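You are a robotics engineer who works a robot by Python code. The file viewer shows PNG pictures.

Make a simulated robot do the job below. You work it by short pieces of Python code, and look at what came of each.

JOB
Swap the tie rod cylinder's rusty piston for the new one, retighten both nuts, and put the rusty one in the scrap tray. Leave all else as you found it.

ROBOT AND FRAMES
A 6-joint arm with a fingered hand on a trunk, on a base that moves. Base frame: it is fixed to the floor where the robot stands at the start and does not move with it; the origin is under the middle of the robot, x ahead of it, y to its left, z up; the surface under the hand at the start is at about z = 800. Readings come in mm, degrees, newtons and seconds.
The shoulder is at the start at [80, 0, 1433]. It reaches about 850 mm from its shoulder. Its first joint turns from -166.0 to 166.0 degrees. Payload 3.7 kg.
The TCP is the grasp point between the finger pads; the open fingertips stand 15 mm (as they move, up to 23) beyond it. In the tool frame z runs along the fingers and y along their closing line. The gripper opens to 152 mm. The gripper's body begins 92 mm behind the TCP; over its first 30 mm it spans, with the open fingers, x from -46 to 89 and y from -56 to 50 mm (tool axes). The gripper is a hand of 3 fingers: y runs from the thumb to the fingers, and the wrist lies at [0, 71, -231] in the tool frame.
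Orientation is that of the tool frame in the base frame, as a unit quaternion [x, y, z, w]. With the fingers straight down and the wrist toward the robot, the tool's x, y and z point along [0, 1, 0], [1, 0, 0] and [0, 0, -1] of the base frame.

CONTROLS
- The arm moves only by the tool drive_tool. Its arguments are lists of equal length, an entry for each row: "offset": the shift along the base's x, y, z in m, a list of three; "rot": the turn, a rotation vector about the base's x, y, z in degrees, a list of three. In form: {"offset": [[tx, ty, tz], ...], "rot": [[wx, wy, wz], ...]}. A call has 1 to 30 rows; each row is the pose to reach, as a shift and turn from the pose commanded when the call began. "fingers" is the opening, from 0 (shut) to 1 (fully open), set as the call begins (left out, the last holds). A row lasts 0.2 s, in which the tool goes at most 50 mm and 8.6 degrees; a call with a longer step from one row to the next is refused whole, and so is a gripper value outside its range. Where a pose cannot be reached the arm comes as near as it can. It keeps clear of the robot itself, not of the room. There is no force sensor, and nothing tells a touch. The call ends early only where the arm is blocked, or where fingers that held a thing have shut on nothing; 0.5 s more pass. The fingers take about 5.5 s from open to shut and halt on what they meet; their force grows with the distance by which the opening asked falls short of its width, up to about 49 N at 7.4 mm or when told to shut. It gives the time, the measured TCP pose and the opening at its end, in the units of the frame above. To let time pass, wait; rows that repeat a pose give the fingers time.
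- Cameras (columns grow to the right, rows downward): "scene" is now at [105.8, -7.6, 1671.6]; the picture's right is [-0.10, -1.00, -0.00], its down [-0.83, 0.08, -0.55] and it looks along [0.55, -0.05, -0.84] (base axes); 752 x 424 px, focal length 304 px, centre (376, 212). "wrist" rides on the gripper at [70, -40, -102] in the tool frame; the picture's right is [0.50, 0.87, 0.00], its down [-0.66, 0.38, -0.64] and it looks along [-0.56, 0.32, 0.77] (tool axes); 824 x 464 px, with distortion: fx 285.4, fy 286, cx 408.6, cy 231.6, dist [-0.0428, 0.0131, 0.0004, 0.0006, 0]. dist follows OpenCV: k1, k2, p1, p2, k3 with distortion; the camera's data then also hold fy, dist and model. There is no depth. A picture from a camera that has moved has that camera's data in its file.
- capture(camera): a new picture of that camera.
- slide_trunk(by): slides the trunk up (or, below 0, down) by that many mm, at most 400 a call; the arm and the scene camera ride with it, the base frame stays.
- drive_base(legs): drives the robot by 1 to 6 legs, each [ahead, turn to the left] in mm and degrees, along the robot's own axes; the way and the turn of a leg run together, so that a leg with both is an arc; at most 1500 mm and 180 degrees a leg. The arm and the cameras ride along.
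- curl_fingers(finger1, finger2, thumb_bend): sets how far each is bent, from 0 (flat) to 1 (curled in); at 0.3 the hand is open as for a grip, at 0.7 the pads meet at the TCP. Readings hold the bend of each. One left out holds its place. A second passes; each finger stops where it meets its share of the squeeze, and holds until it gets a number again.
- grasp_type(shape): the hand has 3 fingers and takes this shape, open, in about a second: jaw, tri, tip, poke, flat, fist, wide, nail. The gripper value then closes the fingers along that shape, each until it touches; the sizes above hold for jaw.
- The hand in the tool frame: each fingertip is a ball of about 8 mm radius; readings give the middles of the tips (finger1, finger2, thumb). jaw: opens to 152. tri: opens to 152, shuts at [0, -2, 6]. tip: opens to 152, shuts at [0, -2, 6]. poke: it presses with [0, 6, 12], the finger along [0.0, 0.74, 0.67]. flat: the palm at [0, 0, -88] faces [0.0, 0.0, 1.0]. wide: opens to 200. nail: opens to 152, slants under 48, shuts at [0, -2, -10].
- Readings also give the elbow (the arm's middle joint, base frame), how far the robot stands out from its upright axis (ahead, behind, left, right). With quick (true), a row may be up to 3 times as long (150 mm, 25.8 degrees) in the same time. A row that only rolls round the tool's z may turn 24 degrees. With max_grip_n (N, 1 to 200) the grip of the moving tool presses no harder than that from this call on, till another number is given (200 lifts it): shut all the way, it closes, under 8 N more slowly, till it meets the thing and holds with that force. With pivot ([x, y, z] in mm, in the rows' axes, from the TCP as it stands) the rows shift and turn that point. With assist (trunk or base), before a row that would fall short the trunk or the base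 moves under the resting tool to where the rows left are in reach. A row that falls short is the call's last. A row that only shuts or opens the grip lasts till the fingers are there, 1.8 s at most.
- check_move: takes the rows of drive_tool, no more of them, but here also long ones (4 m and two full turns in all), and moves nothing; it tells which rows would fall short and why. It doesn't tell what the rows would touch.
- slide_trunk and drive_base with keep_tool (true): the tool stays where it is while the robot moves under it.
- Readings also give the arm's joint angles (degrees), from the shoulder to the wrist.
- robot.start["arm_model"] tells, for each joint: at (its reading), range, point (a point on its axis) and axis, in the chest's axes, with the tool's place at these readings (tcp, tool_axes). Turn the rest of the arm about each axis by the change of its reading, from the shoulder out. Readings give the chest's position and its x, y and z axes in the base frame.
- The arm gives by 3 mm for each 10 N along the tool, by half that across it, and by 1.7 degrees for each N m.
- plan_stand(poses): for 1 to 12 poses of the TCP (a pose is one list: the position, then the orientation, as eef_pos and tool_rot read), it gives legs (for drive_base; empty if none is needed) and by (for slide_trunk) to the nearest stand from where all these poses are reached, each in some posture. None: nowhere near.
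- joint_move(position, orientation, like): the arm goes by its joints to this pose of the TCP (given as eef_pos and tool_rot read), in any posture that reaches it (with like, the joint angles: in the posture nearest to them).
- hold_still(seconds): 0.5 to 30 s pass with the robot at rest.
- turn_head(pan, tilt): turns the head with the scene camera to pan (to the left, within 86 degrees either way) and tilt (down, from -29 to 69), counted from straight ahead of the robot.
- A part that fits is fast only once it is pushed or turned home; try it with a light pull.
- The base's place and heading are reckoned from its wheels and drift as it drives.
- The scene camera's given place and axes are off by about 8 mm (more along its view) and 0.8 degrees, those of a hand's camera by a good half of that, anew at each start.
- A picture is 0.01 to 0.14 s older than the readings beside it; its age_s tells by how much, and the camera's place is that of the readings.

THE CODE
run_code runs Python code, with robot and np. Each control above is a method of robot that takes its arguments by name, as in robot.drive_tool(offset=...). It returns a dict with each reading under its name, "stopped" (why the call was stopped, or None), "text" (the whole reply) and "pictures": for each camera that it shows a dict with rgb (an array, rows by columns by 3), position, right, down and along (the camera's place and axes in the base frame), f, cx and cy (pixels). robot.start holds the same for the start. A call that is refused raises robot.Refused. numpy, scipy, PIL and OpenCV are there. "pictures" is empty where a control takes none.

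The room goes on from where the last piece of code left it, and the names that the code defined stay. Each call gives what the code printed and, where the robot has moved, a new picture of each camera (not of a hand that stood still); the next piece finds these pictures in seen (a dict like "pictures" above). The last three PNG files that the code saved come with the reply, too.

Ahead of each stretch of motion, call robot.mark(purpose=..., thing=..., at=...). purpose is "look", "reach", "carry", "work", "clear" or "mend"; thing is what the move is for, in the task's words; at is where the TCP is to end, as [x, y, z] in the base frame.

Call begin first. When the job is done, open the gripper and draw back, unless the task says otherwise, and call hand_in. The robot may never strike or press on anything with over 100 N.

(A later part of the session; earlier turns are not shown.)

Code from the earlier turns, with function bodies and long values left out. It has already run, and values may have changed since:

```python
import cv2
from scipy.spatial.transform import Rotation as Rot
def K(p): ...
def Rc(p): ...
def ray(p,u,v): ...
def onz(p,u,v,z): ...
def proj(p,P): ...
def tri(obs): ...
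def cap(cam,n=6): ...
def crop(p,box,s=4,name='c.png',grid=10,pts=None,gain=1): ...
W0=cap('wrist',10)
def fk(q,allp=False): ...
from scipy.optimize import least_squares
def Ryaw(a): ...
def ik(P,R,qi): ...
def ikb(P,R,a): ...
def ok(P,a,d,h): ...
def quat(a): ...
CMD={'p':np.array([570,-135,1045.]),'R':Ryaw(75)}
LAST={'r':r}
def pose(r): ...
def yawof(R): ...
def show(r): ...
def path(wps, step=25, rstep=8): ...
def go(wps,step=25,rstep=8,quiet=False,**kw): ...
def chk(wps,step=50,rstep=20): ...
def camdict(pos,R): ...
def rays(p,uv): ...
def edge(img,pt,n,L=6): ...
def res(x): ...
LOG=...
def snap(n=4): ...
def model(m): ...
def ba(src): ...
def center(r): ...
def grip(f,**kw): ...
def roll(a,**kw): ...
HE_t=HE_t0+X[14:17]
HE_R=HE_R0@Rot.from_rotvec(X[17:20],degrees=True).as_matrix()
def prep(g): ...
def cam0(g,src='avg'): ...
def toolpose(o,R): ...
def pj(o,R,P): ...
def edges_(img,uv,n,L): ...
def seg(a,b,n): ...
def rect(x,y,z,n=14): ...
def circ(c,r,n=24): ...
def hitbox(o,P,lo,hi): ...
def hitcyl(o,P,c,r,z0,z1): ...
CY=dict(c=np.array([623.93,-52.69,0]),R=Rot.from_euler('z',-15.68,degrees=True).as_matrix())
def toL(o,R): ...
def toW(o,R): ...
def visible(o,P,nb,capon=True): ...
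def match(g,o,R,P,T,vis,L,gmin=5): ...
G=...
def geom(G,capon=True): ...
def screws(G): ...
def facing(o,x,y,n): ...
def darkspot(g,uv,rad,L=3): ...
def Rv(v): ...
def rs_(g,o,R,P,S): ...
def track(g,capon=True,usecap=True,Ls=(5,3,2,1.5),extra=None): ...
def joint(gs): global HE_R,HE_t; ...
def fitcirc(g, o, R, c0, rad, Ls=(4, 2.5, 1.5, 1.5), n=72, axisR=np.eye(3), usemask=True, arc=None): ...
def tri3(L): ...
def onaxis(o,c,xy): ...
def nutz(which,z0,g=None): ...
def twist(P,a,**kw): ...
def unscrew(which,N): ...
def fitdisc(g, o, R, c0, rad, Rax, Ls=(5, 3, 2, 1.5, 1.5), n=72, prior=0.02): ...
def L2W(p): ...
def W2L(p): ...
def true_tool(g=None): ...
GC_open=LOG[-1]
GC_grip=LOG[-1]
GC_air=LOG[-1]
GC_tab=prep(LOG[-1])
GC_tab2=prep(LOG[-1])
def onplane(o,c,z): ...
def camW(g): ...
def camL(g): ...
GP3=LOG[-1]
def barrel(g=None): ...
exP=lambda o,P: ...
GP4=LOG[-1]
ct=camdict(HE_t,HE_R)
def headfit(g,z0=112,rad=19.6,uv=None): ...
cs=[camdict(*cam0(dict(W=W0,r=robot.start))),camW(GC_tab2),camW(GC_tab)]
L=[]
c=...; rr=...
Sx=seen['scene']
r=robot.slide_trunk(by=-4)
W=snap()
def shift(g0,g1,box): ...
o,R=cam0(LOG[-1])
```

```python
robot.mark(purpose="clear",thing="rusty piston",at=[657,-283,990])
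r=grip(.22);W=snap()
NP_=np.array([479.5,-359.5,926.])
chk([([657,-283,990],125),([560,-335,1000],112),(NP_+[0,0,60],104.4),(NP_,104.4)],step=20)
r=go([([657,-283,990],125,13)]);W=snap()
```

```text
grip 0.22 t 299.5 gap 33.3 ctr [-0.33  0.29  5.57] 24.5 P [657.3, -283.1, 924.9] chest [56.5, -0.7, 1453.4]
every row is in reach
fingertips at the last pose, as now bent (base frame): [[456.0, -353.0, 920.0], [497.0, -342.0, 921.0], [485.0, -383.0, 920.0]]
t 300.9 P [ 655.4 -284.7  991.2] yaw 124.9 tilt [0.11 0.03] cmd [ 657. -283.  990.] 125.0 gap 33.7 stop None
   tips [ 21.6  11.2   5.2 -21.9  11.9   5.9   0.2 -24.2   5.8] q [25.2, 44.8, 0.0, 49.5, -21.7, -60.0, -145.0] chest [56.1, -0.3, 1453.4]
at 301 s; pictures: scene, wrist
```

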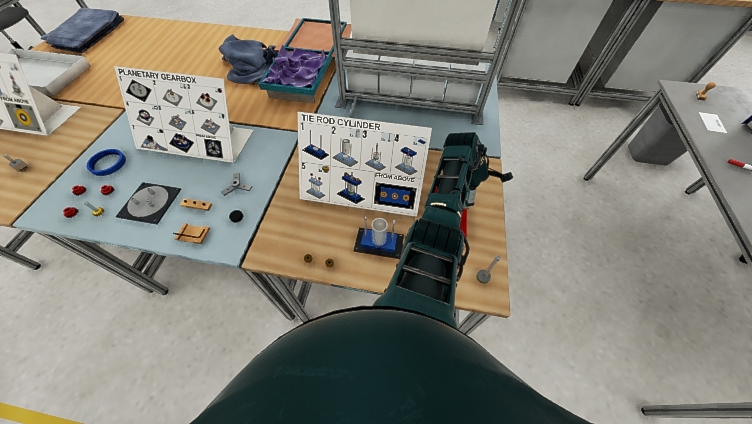

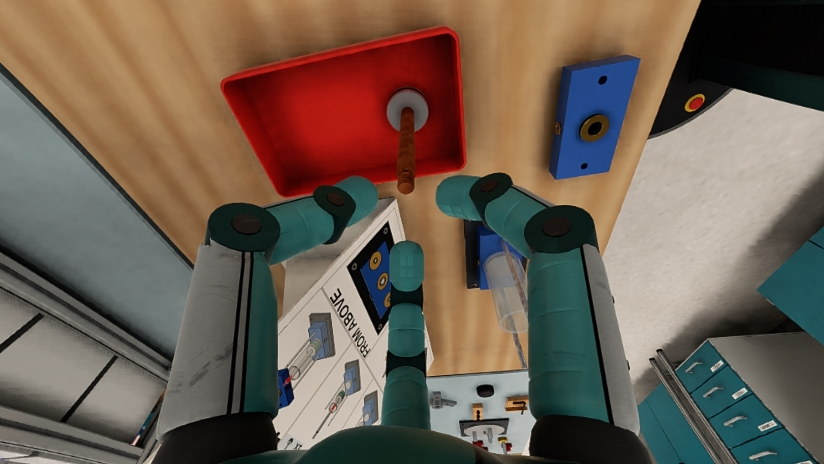

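```python
robot.mark(purpose="reach",thing="new piston",at=NP_.tolist())
r=go([([560,-330,995],113),(NP_+[8,3,60],105),(NP_+[0,0,48],104.4)],step=30);W=snap();GN1=prep(LOG[-1])
o,R=cam0(GN1);c,rr,pp=fitcirc(GN1,o,R,(479.5,-359,815),19.3,Ls=(4,3,1.5),usemask=False);print(onplane(o,c,815),rr,toolpose(o,R)[0])
crop(W,(350,70,470,220),7,'c1.png',gain=1.5,pts=pj(o,R,pp))
```

```text
t 303.1 P [ 478.7 -358.7  974.2] yaw 104.4 tilt [-0.01  0.11] cmd [ 479.5 -359.5  974. ] 104.4 gap 33.7 stop None
   tips [ 21.6  11.2   5.2 -21.9  11.9   5.9   0.2 -24.2   5.8] q [41.8, 25.1, 0.0, 82.4, -21.8, -73.9, -146.5] chest [56.4, -0.4, 1453.4]
[ 479.23 -358.07  815.  ] 19.574583145689694 [ 478.88 -358.46  974.85]
at 303 s; pictures: scene, wrist, c1.png
```

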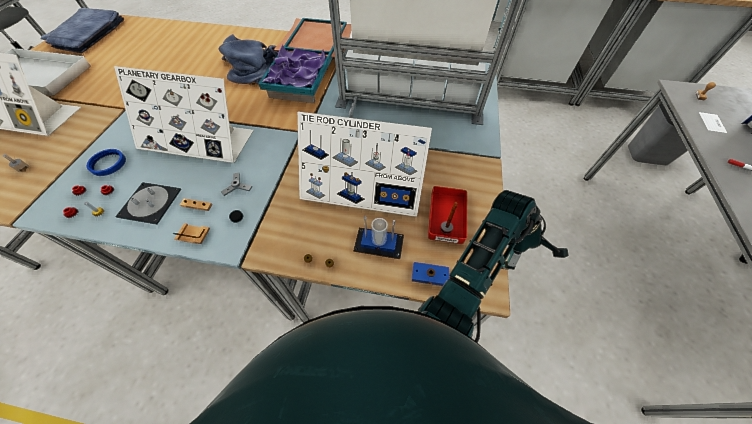

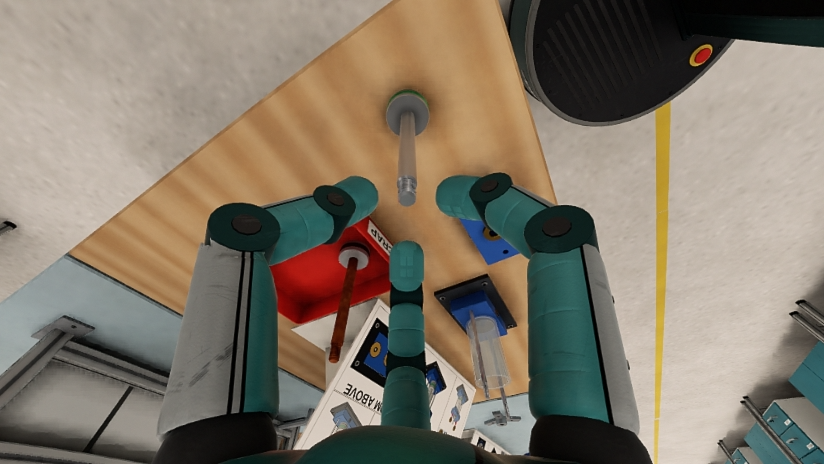

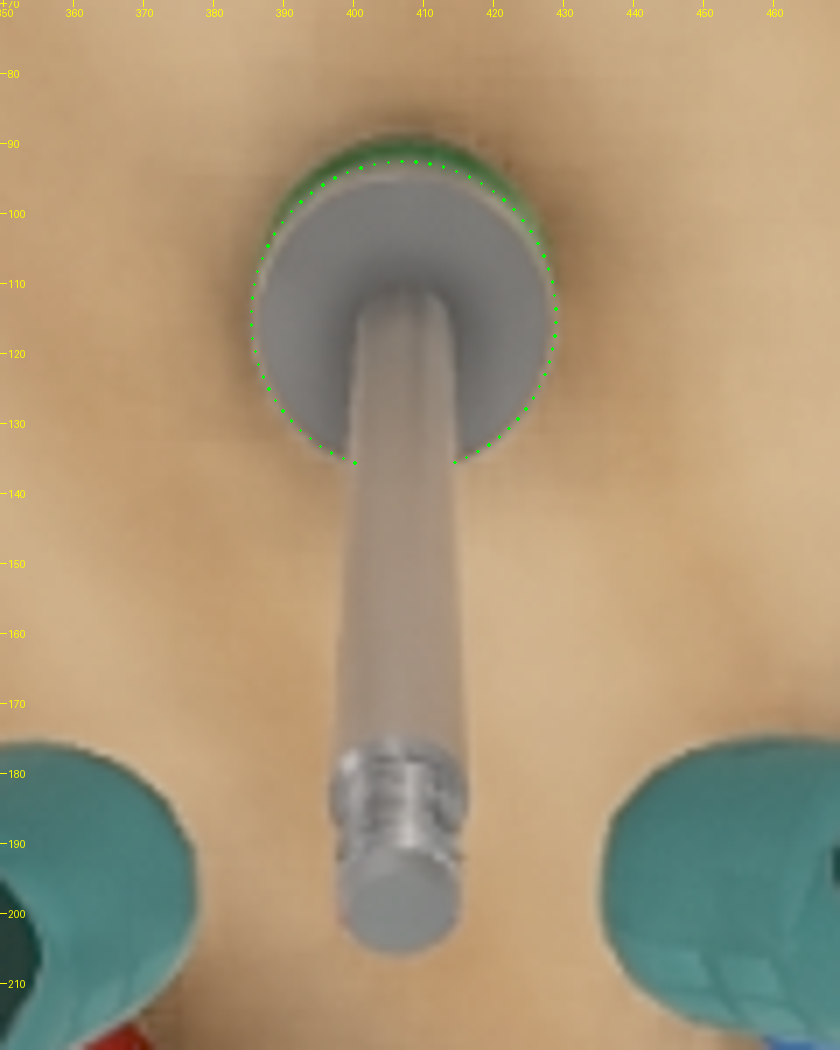

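```python
print(onz(camW(GN1),407.2,116.3,815),onaxis(o,o+100*ray(camW(GN1),406.3,199.5),(479.9,-357.4)))
NPc=np.array([480.2,-358.8,926.])
r=go([(NPc,104.4)],step=12,fingers=.16);W=snap();GN2=LOG[-1]
r=grip(0,max_grip_n=20);W=snap();GN3=LOG[-1]
crop(GN2['W'],(350,90,470,290),5,'c1.png',gain=1.5);crop(W,(350,90,470,290),5,'c2.png',gain=1.5)
```

```text
[ 479.56 -357.69  815.  ] [ 480.11 -357.62  947.62]
t 304.4 P [ 480.  -359.   924.6] yaw 104.5 tilt [-0.01  0.11] cmd [ 480.2 -358.8  926. ] 104.4 gap 23.5 stop None
   tips [ 18.2   9.9   6.6 -16.9  10.7   6.2  -0.4 -20.1   6.1] q [41.6, 24.4, 0.0, 73.1, -23.3, -64.7, -142.3] chest [56.3, -0.5, 1453.4]
grip 0 t 306.5 gap 7.6 ctr [-0.86  0.73  5.27] 11.1 P [480.6, -359.1, 926.6] chest [56.4, -0.8, 1453.4]
at 307 s; pictures: scene, wrist, c1.png, c2.png
```

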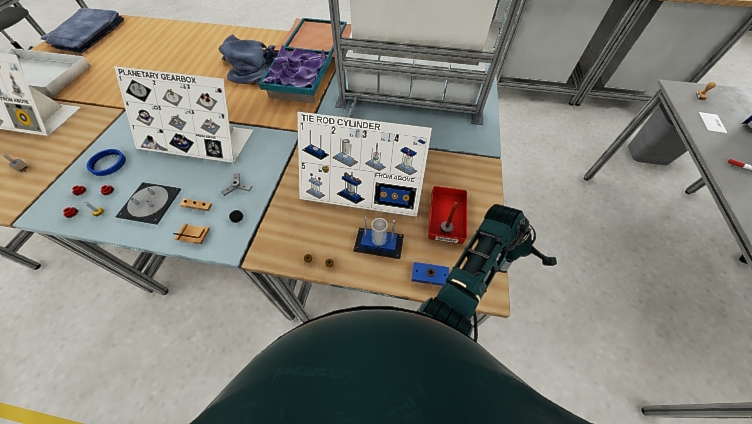

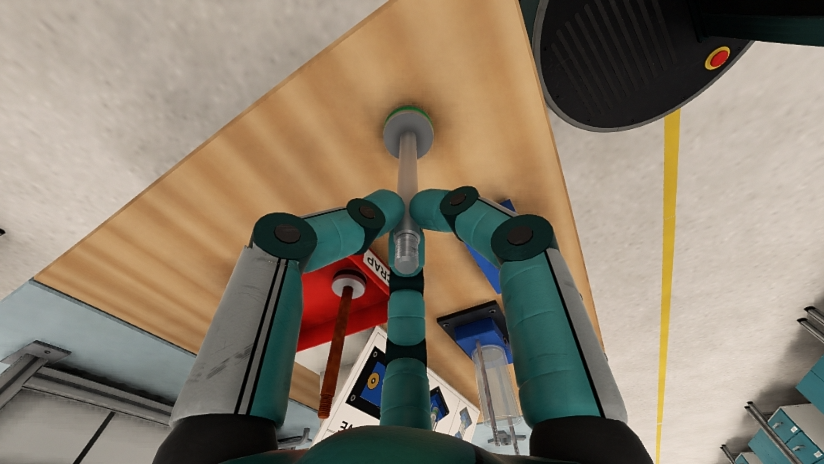

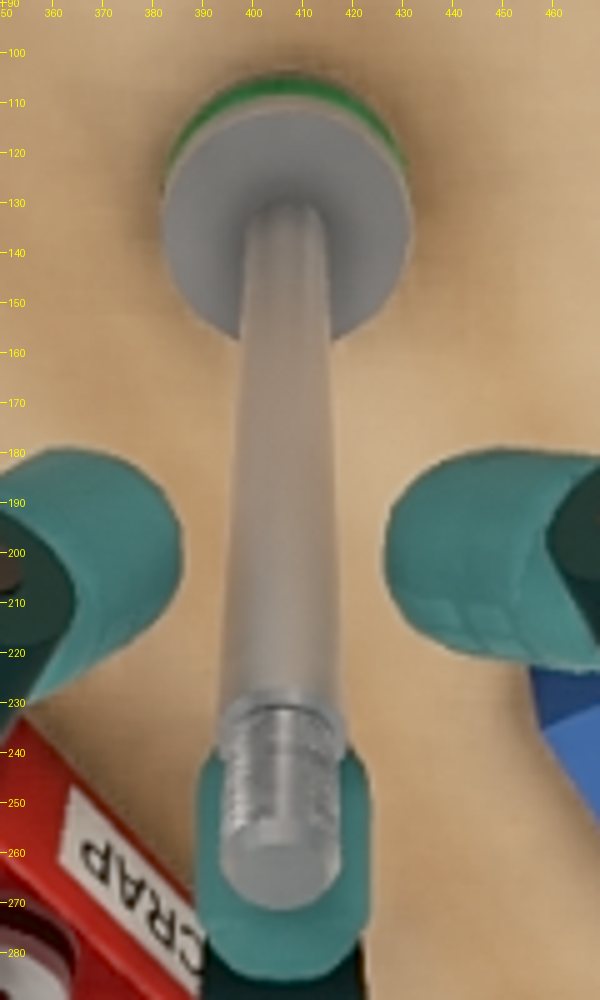

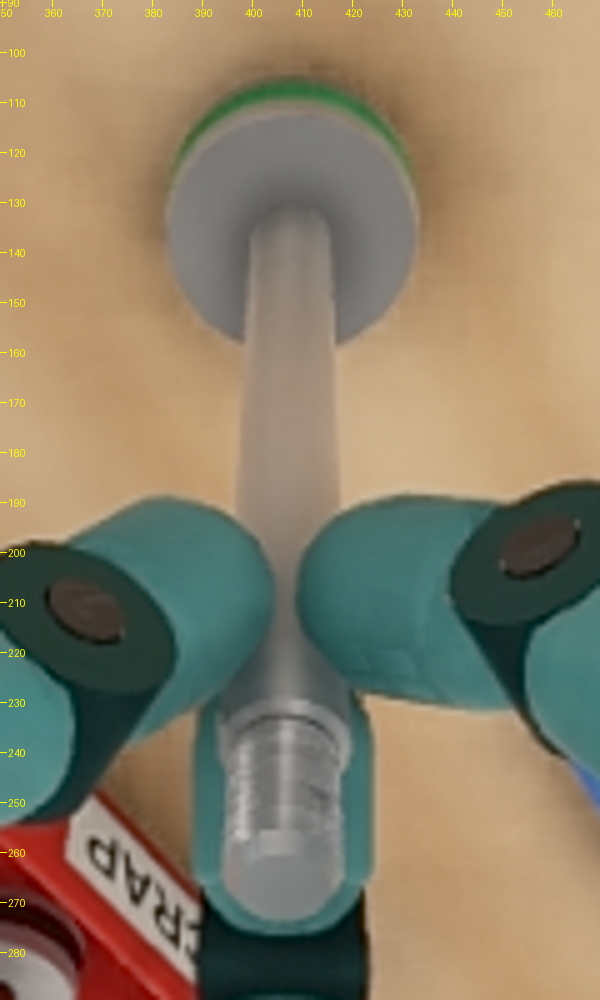

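```python
robot.mark(purpose="carry",thing="new piston",at=[623.5,-54.2,961])
HP=np.array([624.3,-54.0,1058])
r=go([(NPc+[0,0,24],None,12),([495,-330,1020],None),([545,-215,1085],None),([600,-90,1096],None),(HP+[0,0,32],None,16),(HP,None,11)],step=30);W=snap()
track(LOG[-1],capon=False,extra=exP);print(LOG[-1]['fit'],true_tool());GN4=LOG[-1]
crop(W,(365,80,450,170),10,'c1.png',gain=1.3);crop(W,(385,225,430,280),10,'c2.png',gain=1.3)
```

```text
t 311.1 P [ 622.9  -53.1 1059.5] yaw 104.4 tilt [-0.13  0.1 ] cmd [ 624.3  -54.  1058. ] 104.4 gap 7.6 stop None
   tips [  9.4   4.9   4.7 -10.6   6.    5.4   0.2 -10.3   5.7] q [-1.8, 35.0, 0.0, 83.9, -40.2, -104.3, -118.2] chest [55.9, 1.4, 1454.5]
(84, 3, 0.14, array([ 0.7 , -0.78, -1.21, -0.04,  0.02, -0.07])) (array([ 623.64,  -53.76, 1059.13]), np.float64(104.4072556822519), array([0.05, 0.07]))
at 311 s; pictures: scene, wrist, c1.png, c2.png
```

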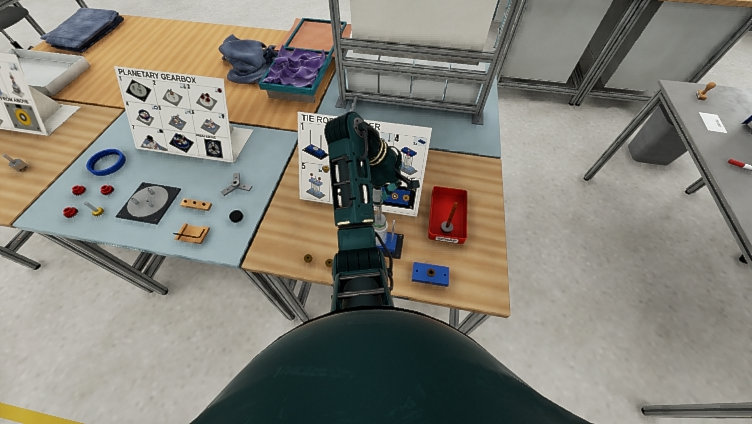

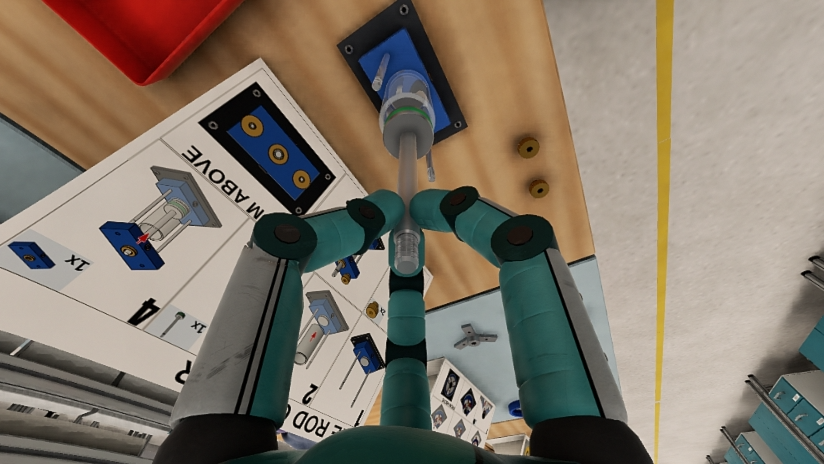

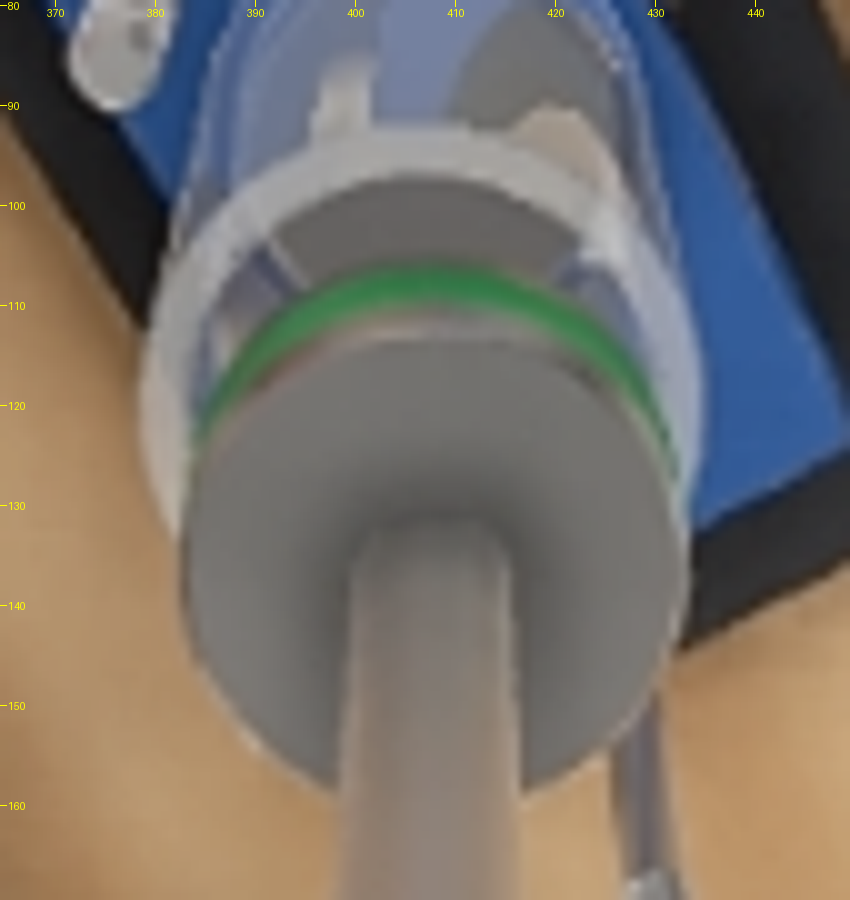

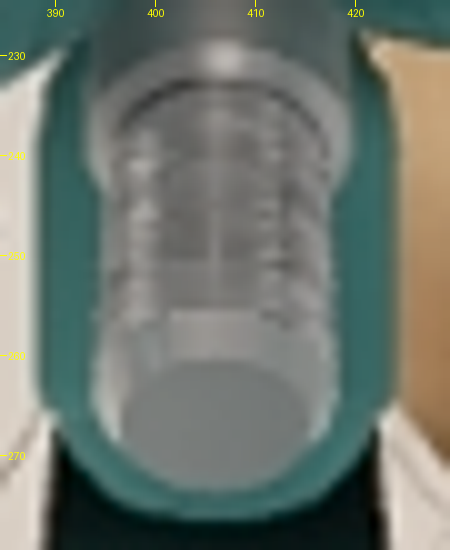

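```python
def circ_pts(cam,uvs,z):
    P=np.array([onz(cam,u,v,z)[:2] for u,v in uvs]); s=least_squares(lambda x:np.linalg.norm(P-x[:2],axis=1)-x[2],np.r_[P.mean(0),20]); return s.x
o,R=GN4['cam'];cl=camL(GN4)
hp=[(408,112.6),(400,113.7),(416,113.9),(382.7,136),(433.3,136),(398.2,158.6),(417,159),(390.5,153.5),(425.7,153.7)]
for z in (946,948,950): print(z,circ_pts(cl,hp,z))
for rad in (23.75,19.9):
    c,rr,pp=fitcirc(GN4,o,R,(0.4,-.2,918.6),rad,Ls=(1.5,1.5),arc=lambda d:d<(.3 if rad>22 else -.3),usemask=False);print(onplane(o,c,918.6),rr)
print('top',onz(cl,405.9,267.1,1059.1+21.6))
g=LOG[LOG.index(GP3)+1] if False else [LOG[i+1] for i in range(len(LOG)) if LOG[i] is GP3][0]
print(true_tool(g)[0],[ (z,circ_pts(camL(g),[(380.4,136),(430.1,136),(396.5,158),(414.5,158),(386,150.5),(424.7,150.5)],z)) for z in (892,895,898)])
```

```text
946 [ 0.52  2.5  19.33]
948 [ 0.11  1.79 19.15]
950 [-0.29  1.08 18.97]
[  0.12  -0.38 918.6 ] 23.80367967196742
[ -0.03  -0.71 918.6 ] 19.75223231561063
top [   1.55    1.98 1080.7 ]
[ 622.02  -53.51 1006.46] [(892, array([ 0.23,  0.24, 19.34])), (895, array([-0.39, -0.77, 19.07])), (898, array([-1.01, -1.78, 18.8 ]))]
at 311 s; pictures: none, as the robot has not moved
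```

```python
HP2=HP+CY['R']@[-.3,-2.75,0];HP2[2]=1049.5
r=go([(HP2,None)],step=4);W=snap();track(LOG[-1],capon=False,extra=exP);print(LOG[-1]['fit'],true_tool());GN5=LOG[-1]
def pcheck(g):
    o,R=g['cam'];cl=camL(g); d=shift(GN4,g,(392,122,425,152));print('in-hand shift',d)
    print('head',circ_pts(cl,np.array(hp)+d,true_tool(g)[0][2]-112.7))
    c,rr,pp=fitcirc(g,o,R,(0.2,-.3,918.6),23.75,Ls=(1.5,1.5),arc=lambda d:d<.3,usemask=False);print('barrel',onplane(o,c,918.6),rr)
pcheck(GN5);crop(W,(365,80,450,170),10,'c1.png',gain=1.3)
```

```text
t 312.3 P [ 624.   -57.1 1051. ] yaw 104.4 tilt [-0.01  0.11] cmd [ 623.27  -56.57 1049.5 ] 104.4 gap 7.6 stop None
   tips [  9.4   4.9   4.7 -10.6   6.    5.4   0.2 -10.3   5.7] q [-1.5, 34.4, 0.0, 83.1, -39.9, -103.1, -117.5] chest [55.8, 1.1, 1454.5]
(82, 3, 0.12, array([-0.41,  0.16, -0.4 , -0.01,  0.06, -0.01])) (array([ 623.84,  -56.57, 1050.83]), np.float64(104.36453394010518), array([-0.01,  0.13]))
in-hand shift [ 0.29 -0.05]
head [ 1.   -0.16 19.29]
barrel [  0.33  -0.48 918.6 ] 23.819620851328622
at 312 s; pictures: scene, wrist, c1.png
```

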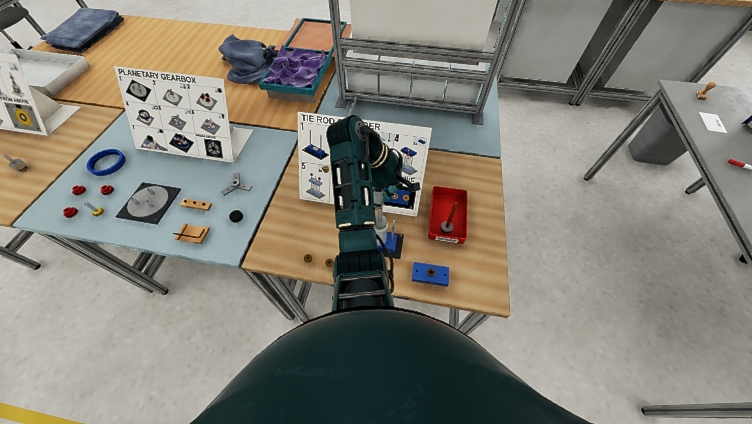

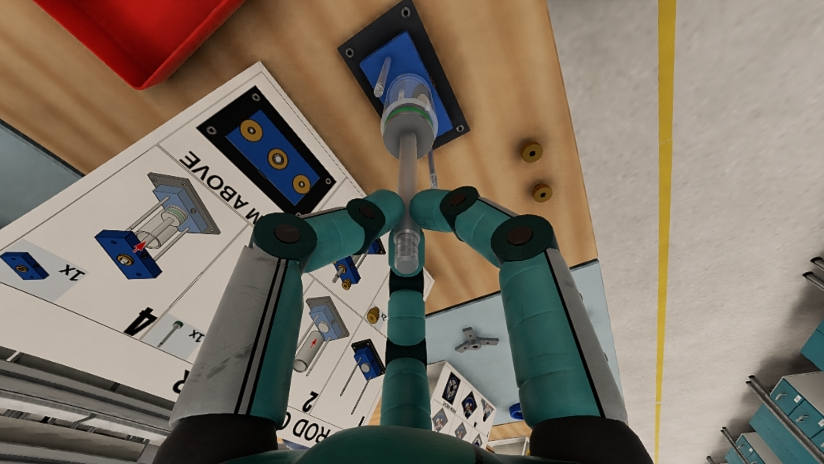

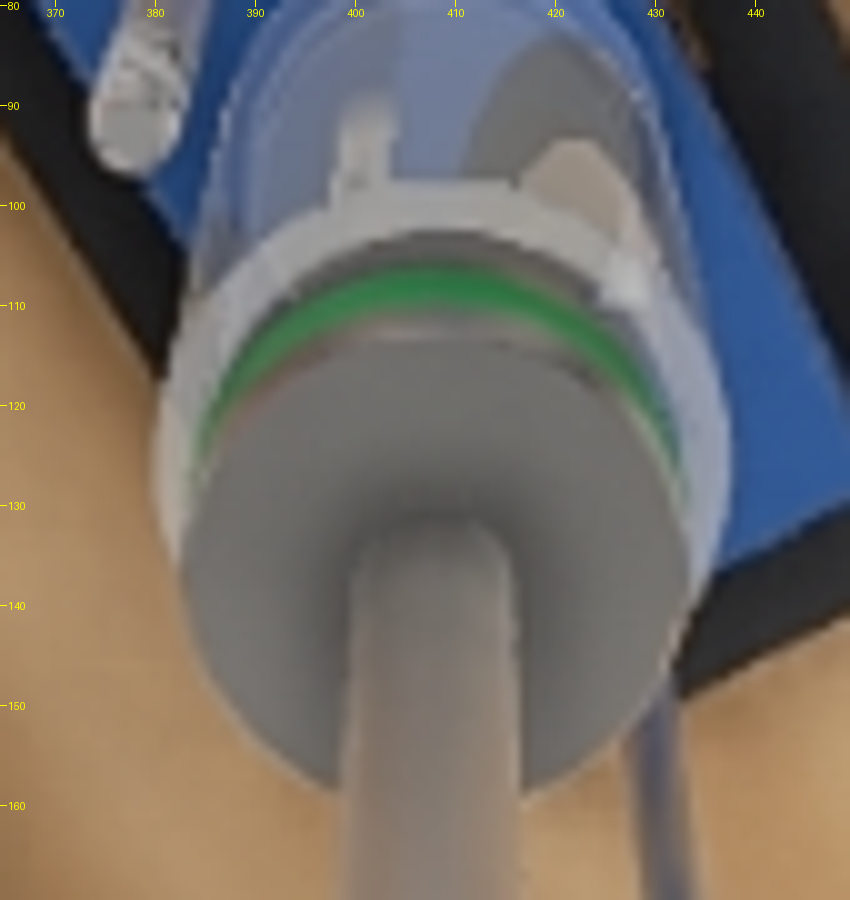

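```python
HP3=HP2+CY['R']@[-.6,-.25,0]
r=go([(HP3+[0,0,-2],None),(HP3+[0,0,-11],None,2)]);W=snap();track(LOG[-1],capon=False,extra=exP);print(LOG[-1]['fit'],true_tool())
pcheck(LOG[-1]);print(shift(GN4,LOG[-1],(392,235,425,278)));crop(W,(365,80,450,170),10,'c1.png',gain=1.3)
```

```text
t 314.0 P [ 623.   -57.  1040.3] yaw 104.5 tilt [-0.01  0.11] cmd [ 622.63  -56.65 1038.5 ] 104.4 gap 7.7 stop None
   tips [  9.4   4.9   4.7 -10.6   6.    5.4   0.2 -10.3   5.7] q [-1.4, 33.7, 0.0, 82.0, -39.6, -101.6, -116.4] chest [55.8, 1.1, 1454.5]
(80, 3, 0.11, array([ 0.63, -0.4 , -0.33,  0.  ,  0.03, -0.02])) (array([ 623.09,  -57.19, 1040.2 ]), np.float64(104.3584252370405), array([0.06, 0.13]))
in-hand shift [0.57 2.02]
head [ 1.21  0.63 19.44]
barrel [  0.25  -0.74 918.6 ] 23.830611656205292
[-0.14 -0.11]
at 314 s; pictures: scene, wrist, c1.png
```

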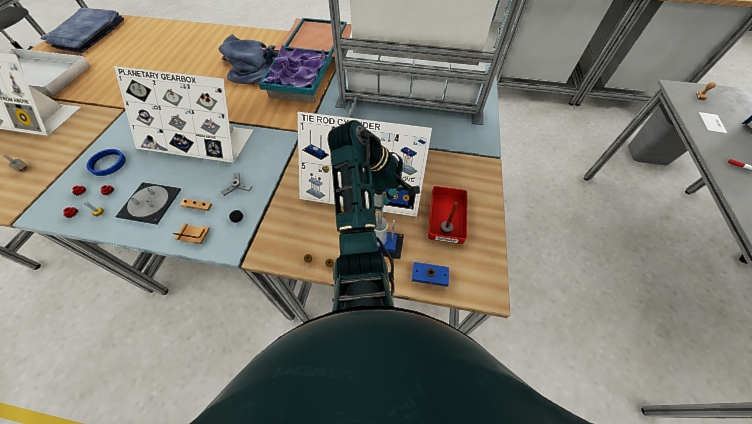

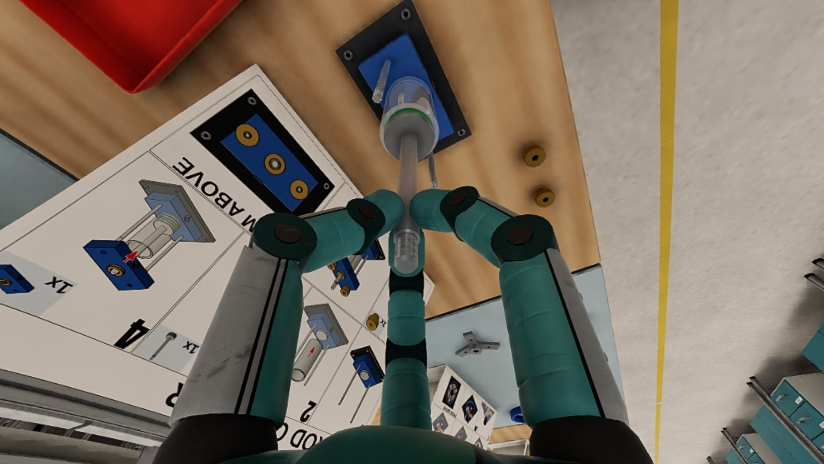

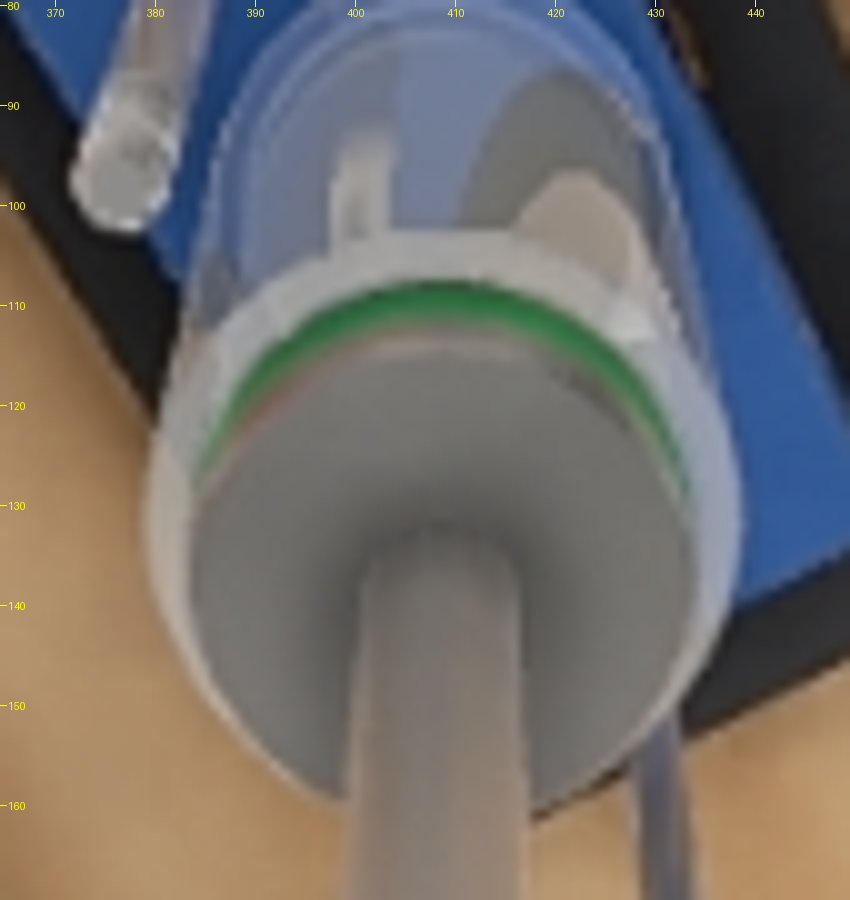

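```python
HP4=HP3+[-1,1.7,0];HP4[2]=1015
r=go([(HP4,None)],step=4);W=snap();track(LOG[-1],capon=False);print(LOG[-1]['fit'],true_tool(),shift(GN4,LOG[-1],(392,235,425,278)))
if true_tool()[0][2]<1018 and abs(shift(GN4,LOG[-1],(392,235,425,278))[1])<3:
    r=go([([*HP4[:2],970],None,8),([*HP4[:2],960],None,2.5)]);W=snap();track(LOG[-1],capon=False);print(LOG[-1]['fit'],true_tool(),shift(GN4,LOG[-1],(392,235,425,278)),barrel())
crop(W,(320,40,520,300),4,'c1.png',gain=1.5)
```

```text
t 315.9 P [ 620.6  -54.7 1015.8] yaw 104.5 tilt [-0.01  0.11] cmd [ 621.63  -54.95 1015.  ] 104.4 gap 7.6 stop None
   tips [  9.    5.    6.1 -10.6   6.    5.4   0.2 -10.3   5.7] q [-1.6, 32.2, 0.0, 79.3, -39.3, -98.5, -113.5] chest [55.8, 1.2, 1454.5]
(81, 3, 0.12, array([ 1.13,  0.19,  0.13,  0.01,  0.  , -0.03])) (array([ 621.88,  -54.77, 1016.7 ]), np.float64(104.33704194391201), array([0.01, 0.02])) [ 0.36 -0.29]
t 318.4 P [620.7 -55.  960.1] yaw 104.5 tilt [-0.01  0.11] cmd [621.63 -54.95 960.  ] 104.4 gap 7.6 stop None
   tips [  9.    5.    6.1 -10.6   6.    5.4   0.2 -10.3   5.7] q [-1.6, 30.8, 0.0, 69.7, -38.7, -89.9, -106.5] chest [55.7, 1.1, 1454.5]
(75, 3, 0.13, array([ 1.  , -0.42,  0.2 ,  0.05,  0.02, -0.02])) (array([621.92, -55.27, 961.65]), np.float64(104.37244280328686), array([0.03, 0.12])) [ 0.27 -0.36] (array([  0.09,  -0.68, 918.6 ]), np.float64(23.78))
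at 318 s; pictures: scene, wrist, c1.png
```

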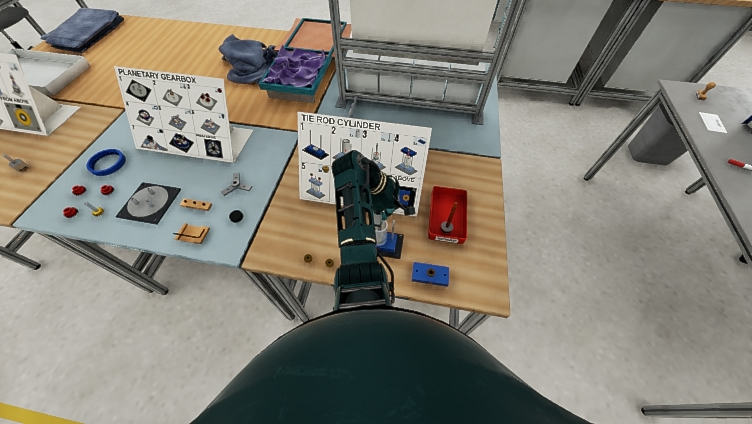

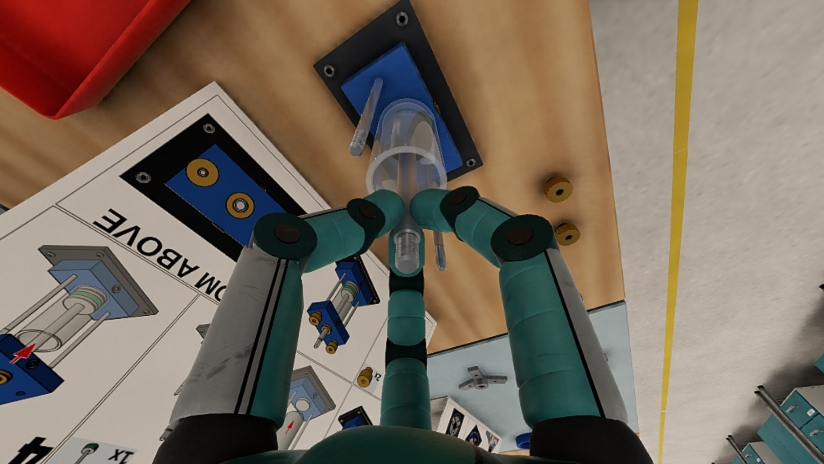

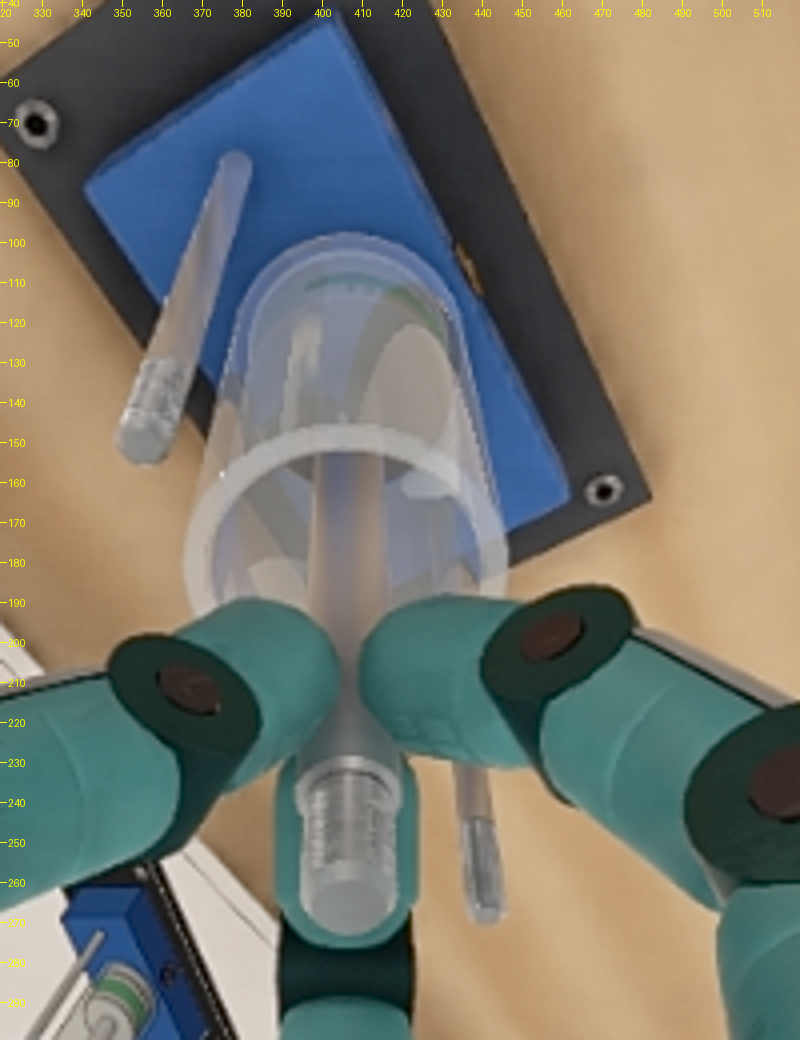

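```python
r=go([([*HP4[:2],958],None,2)]);W=snap();track(LOG[-1],capon=False);print(LOG[-1]['fit'],true_tool(),shift(GN4,LOG[-1],(392,235,425,278)))
robot.mark(purpose="clear",thing="new piston",at=[622,-55,1015])
r=grip(.25);W=snap();track(LOG[-1],capon=False);print(LOG[-1]['fit'],true_tool());GN6=LOG[-1]
r=go([([*HP4[:2],1016],None,14)]);W=snap();track(LOG[-1],capon=False);print(LOG[-1]['fit'],true_tool(),barrel());GN7=LOG[-1]
crop(GN6['W'],(340,90,470,290),5,'c1.png',gain=1.5);crop(W,(350,80,460,220),7,'c2.png',gain=1.5)
```

```text
t 319.1 P [621.2 -54.4 959.2] yaw 104.5 tilt [0.11 0.01] cmd [621.63 -54.95 958.  ] 104.4 gap 7.7 stop None
   tips [  9.2   4.2   5.7 -10.6   6.    5.4   0.2 -10.3   5.7] q [-1.6, 30.7, 0.0, 69.7, -38.7, -89.8, -106.4] chest [56.2, -0.3, 1454.1]
(73, 3, 0.13, array([ 0.41, -0.25,  1.21,  0.07,  0.02, -0.01])) (array([621.6 , -55.06, 960.91]), np.float64(104.36007088488324), array([0.13, 0.09])) [ 0.31 -0.08]
grip 0.25 t 320.4 gap 38.9 ctr [-1.09 -0.68  6.03] 27.4 P [621.1, -54.8, 958.6] chest [56.4, -0.4, 1454.1]
(66, 3, 0.14, array([-0.04, -0.46,  0.07,  0.06,  0.02, -0.05])) (array([620.97, -55.21, 959.7 ]), np.float64(104.4149365193112), array([0.16, 0.13]))
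t 322.4 P [ 622.4  -54.7 1016.9] yaw 104.5 tilt [-0.01  0.11] cmd [ 621.63  -54.95 1016.  ] 104.4 gap 39.1 stop None
   tips [ 23.6  14.1   5.6 -24.2  14.1   6.3  -0.6 -28.1   5.6] q [-1.7, 32.3, 0.0, 79.2, -39.3, -98.5, -113.5] chest [56.3, -0.3, 1454.1]
(83, 3, 0.15, array([-0.76,  0.03, -0.15,  0.04,  0.06, -0.05])) (array([ 621.84,  -55.08, 1017.3 ]), np.float64(104.3976325486448), array([0.06, 0.12])) (array([ -0.  ,  -0.58, 918.6 ]), np.float64(23.81))
at 322 s; pictures: scene, wrist, c1.png, c2.png
```

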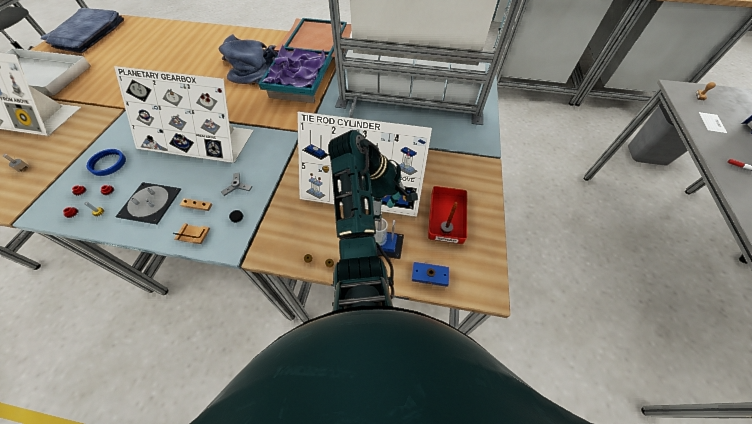

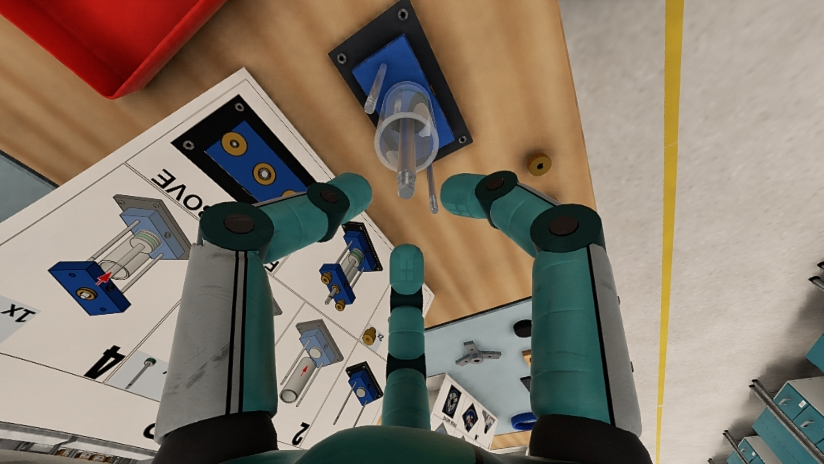

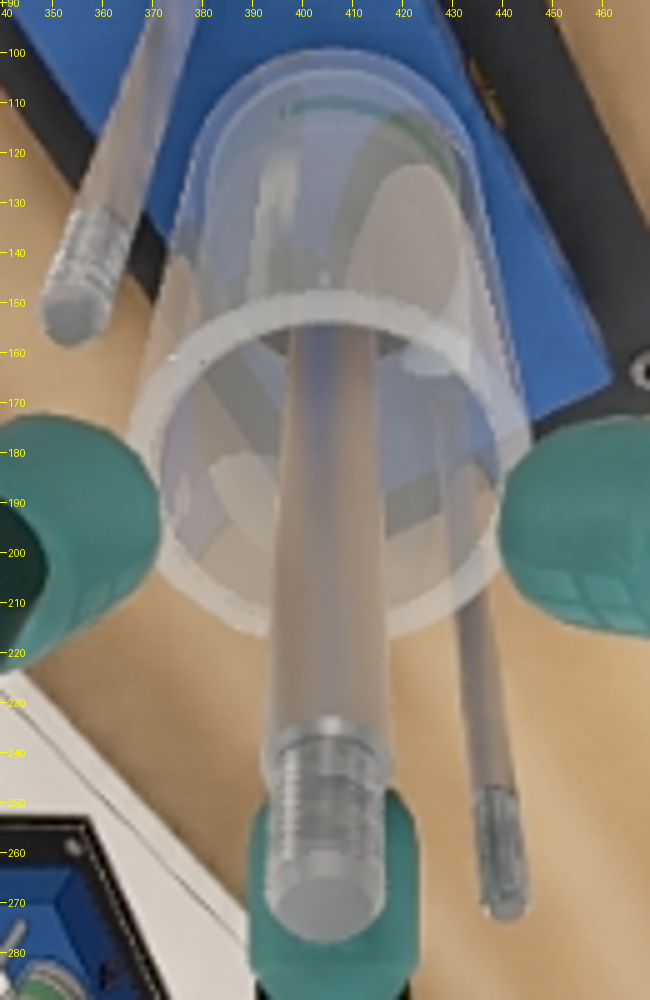

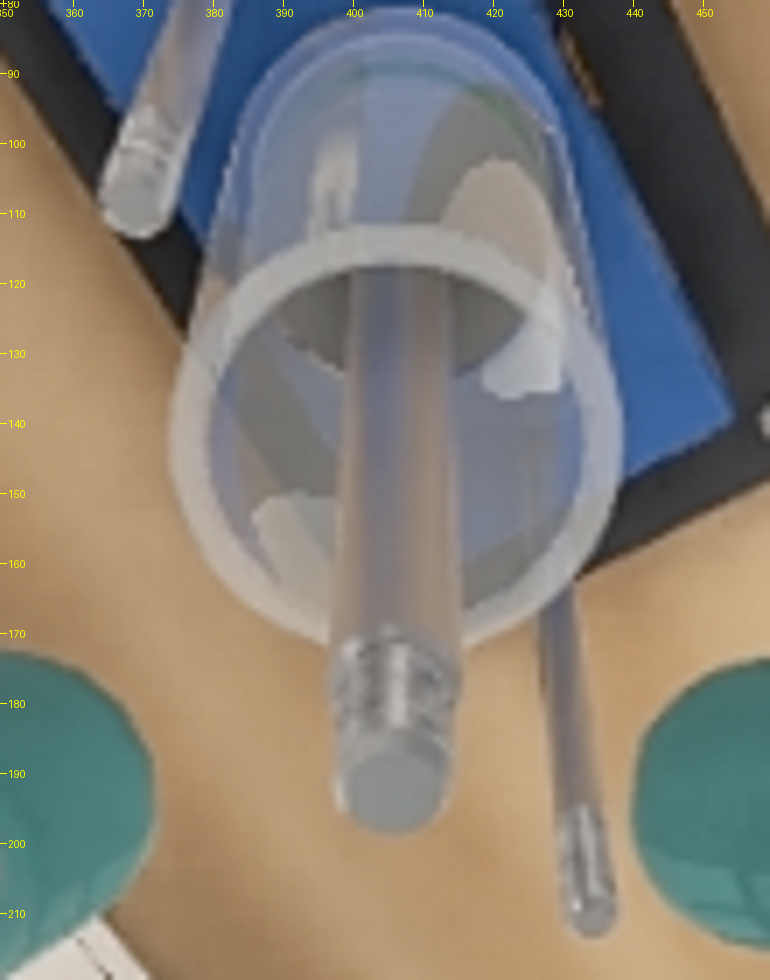

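```python
a,b=camL(GN6),camL(GN7)
print('rod',tri([(a,404.4,271.3),(b,405.6,192.6)]),'\nB',tri([(a,353.8,154.2),(b,368.6,109.8)]),'\nA',tri([(a,440.8,270.6),(b,433.8,210.5)]))
robot.mark(purpose="reach",thing="top cap",at=[492,-222,820])
r=go([([565,-135,1010],94),([505,-205,950],83),([492,-222,890],76),([492,-222,858],76,16)],step=30,fingers=.58);W=snap();GC5=prep(LOG[-1])
CP=dict(rh=3.4,rb=11.9,zb=4.,ri=6.3)
def capgeom():
    E=rect(G['cx'],G['cy'],G['zc0']-G['zc1'])+rect(G['cx'],G['cy'],0)+[circ((0,-42,0),CP['rh'],16),circ((0,42,0),CP['rh'],16),circ((0,0,CP['zb']),CP['rb'],32)]
    return np.vstack([e[0] for e in E]),np.vstack([e[1] for e in E])
def fitcap(g,o,R,c0,Rc0,Ls=(7,4,2,1.5,1.5),tiltw=.05,holes=True):
    prep(g);P,T=capgeom();x=np.zeros(6);c0=np.array(c0,float)
    for L in Ls:
        Rr=Rc0@Rv(x[3:]);c=c0+x[:3];ol=(o-c)@Rr
        v=np.ones(len(P),bool);v[:84]=facing(ol,G['cx']+18,G['cy']+18,14);v[84:168]=facing(ol,G['cx']+6,G['cy']+6,14)|~facing(ol,G['cx'],G['cy'],14)
        v[:168]&=~hitcyl(ol,P[:168],(0,0),13,0,4.5)
        if not holes: v[168:200]=False; v&=~hitcyl(ol,P,(0,0),7,0,45)
        i,e,n=match(g,o,R,P@Rr.T+c,T@Rr.T,v,L,4)
        s=least_squares(lambda x:np.r_[((pj(o,R,P[i]@(Rc0@Rv(x[3:])).T+c0+x[:3])-e)*n).sum(1),x*.03,np.tile(x[3:5]*tiltw,20)],x,loss='soft_l1' if L>2.5 else 'cauchy',f_scale=.4);x=s.x
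    Rr=Rc0@Rv(x[3:]);c=c0+x[:3]; g['cappts']=pj(o,R,P[i]@Rr.T+c); print('  capfit n',len(i),'res %.2f'%np.median(np.abs(s.fun[:len(i)])))
    return c,Rr
def rv(R): return Rot.from_matrix(R).as_rotvec(degrees=True)
for g in (GC_open,GC_grip):
    c,Rr=fitcap(g,*g['cam'],(0.3,-.1,938.3),np.eye(3),holes=False,Ls=(2,1.5,1.5));print(c,rv(Rr))
c,Rr=fitcap(GC_air,*GC_air['cam'],(0.3,1,1024),np.eye(3),Ls=(3,2,1.5,1.5));print(c,rv(Rr))
for g in (GC_tab,GC_tab2,GC5):
    c,Rr=fitcap(g,*cam0(g),(497.5,-200.5,823),Rv([0,0,-14]),tiltw=1);print(c,rv(Rr),toolpose(*cam0(g))[0])
crop(GC_air['W'],(310,130,570,320),4.5,'c1.png',gain=1.5,pts=GC_air['cappts']);crop(W,(310,90,570,280),4.5,'c2.png',gain=1.5,pts=GC5['cappts'])
```

```text
rod (array([ -0.06,  -0.6 , 983.64]), [array([-0.34,  0.02]), array([ 0.24, -0.03])]) 
B (array([  2.06, -40.57, 946.82]), [array([-0.12, -0.02]), array([0.07, 0.  ])]) 
A (array([  0.36,  40.94, 951.05]), [array([-0.43,  0.07]), array([ 0.34, -0.07])])
t 325.4 P [ 491.7 -222.8  858.8] yaw 76.2 tilt [-0.1   0.13] cmd [ 492. -222.  858.] 76.0 gap 87.1 stop None
   tips [ 44.7  26.1   5.7 -45.3  26.5   5.9   0.3 -52.1   6.3] q [22.3, 19.2, 0.0, 66.9, -40.0, -81.5, -94.2] chest [56.5, -0.3, 1454.1]
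  capfit n 111 res 0.17
[  0.42  -0.21 938.07] [ 0.25 -0.16 -0.07]
  capfit n 73 res 0.16
[  0.15   0.02 938.75] [ 0.26 -0.03 -0.01]
  capfit n 99 res 0.17
[  -0.25    3.11 1024.52] [-1.48  0.36  0.12]
  capfit n 148 res 0.11
[ 497.95 -198.19  822.31] [  0.08  -0.02 -14.13] [ 491.75 -221.47  816.68]
  capfit n 135 res 0.12
[ 498.85 -198.39  822.7 ] [  0.06   0.02 -14.07] [ 492.23 -222.27  865.89]
  capfit n 137 res 0.12
[ 498.68 -198.75  823.04] [  0.02  -0.   -14.06] [ 491.23 -222.52  859.78]
at 325 s; pictures: scene, wrist, c1.png, c2.png
```

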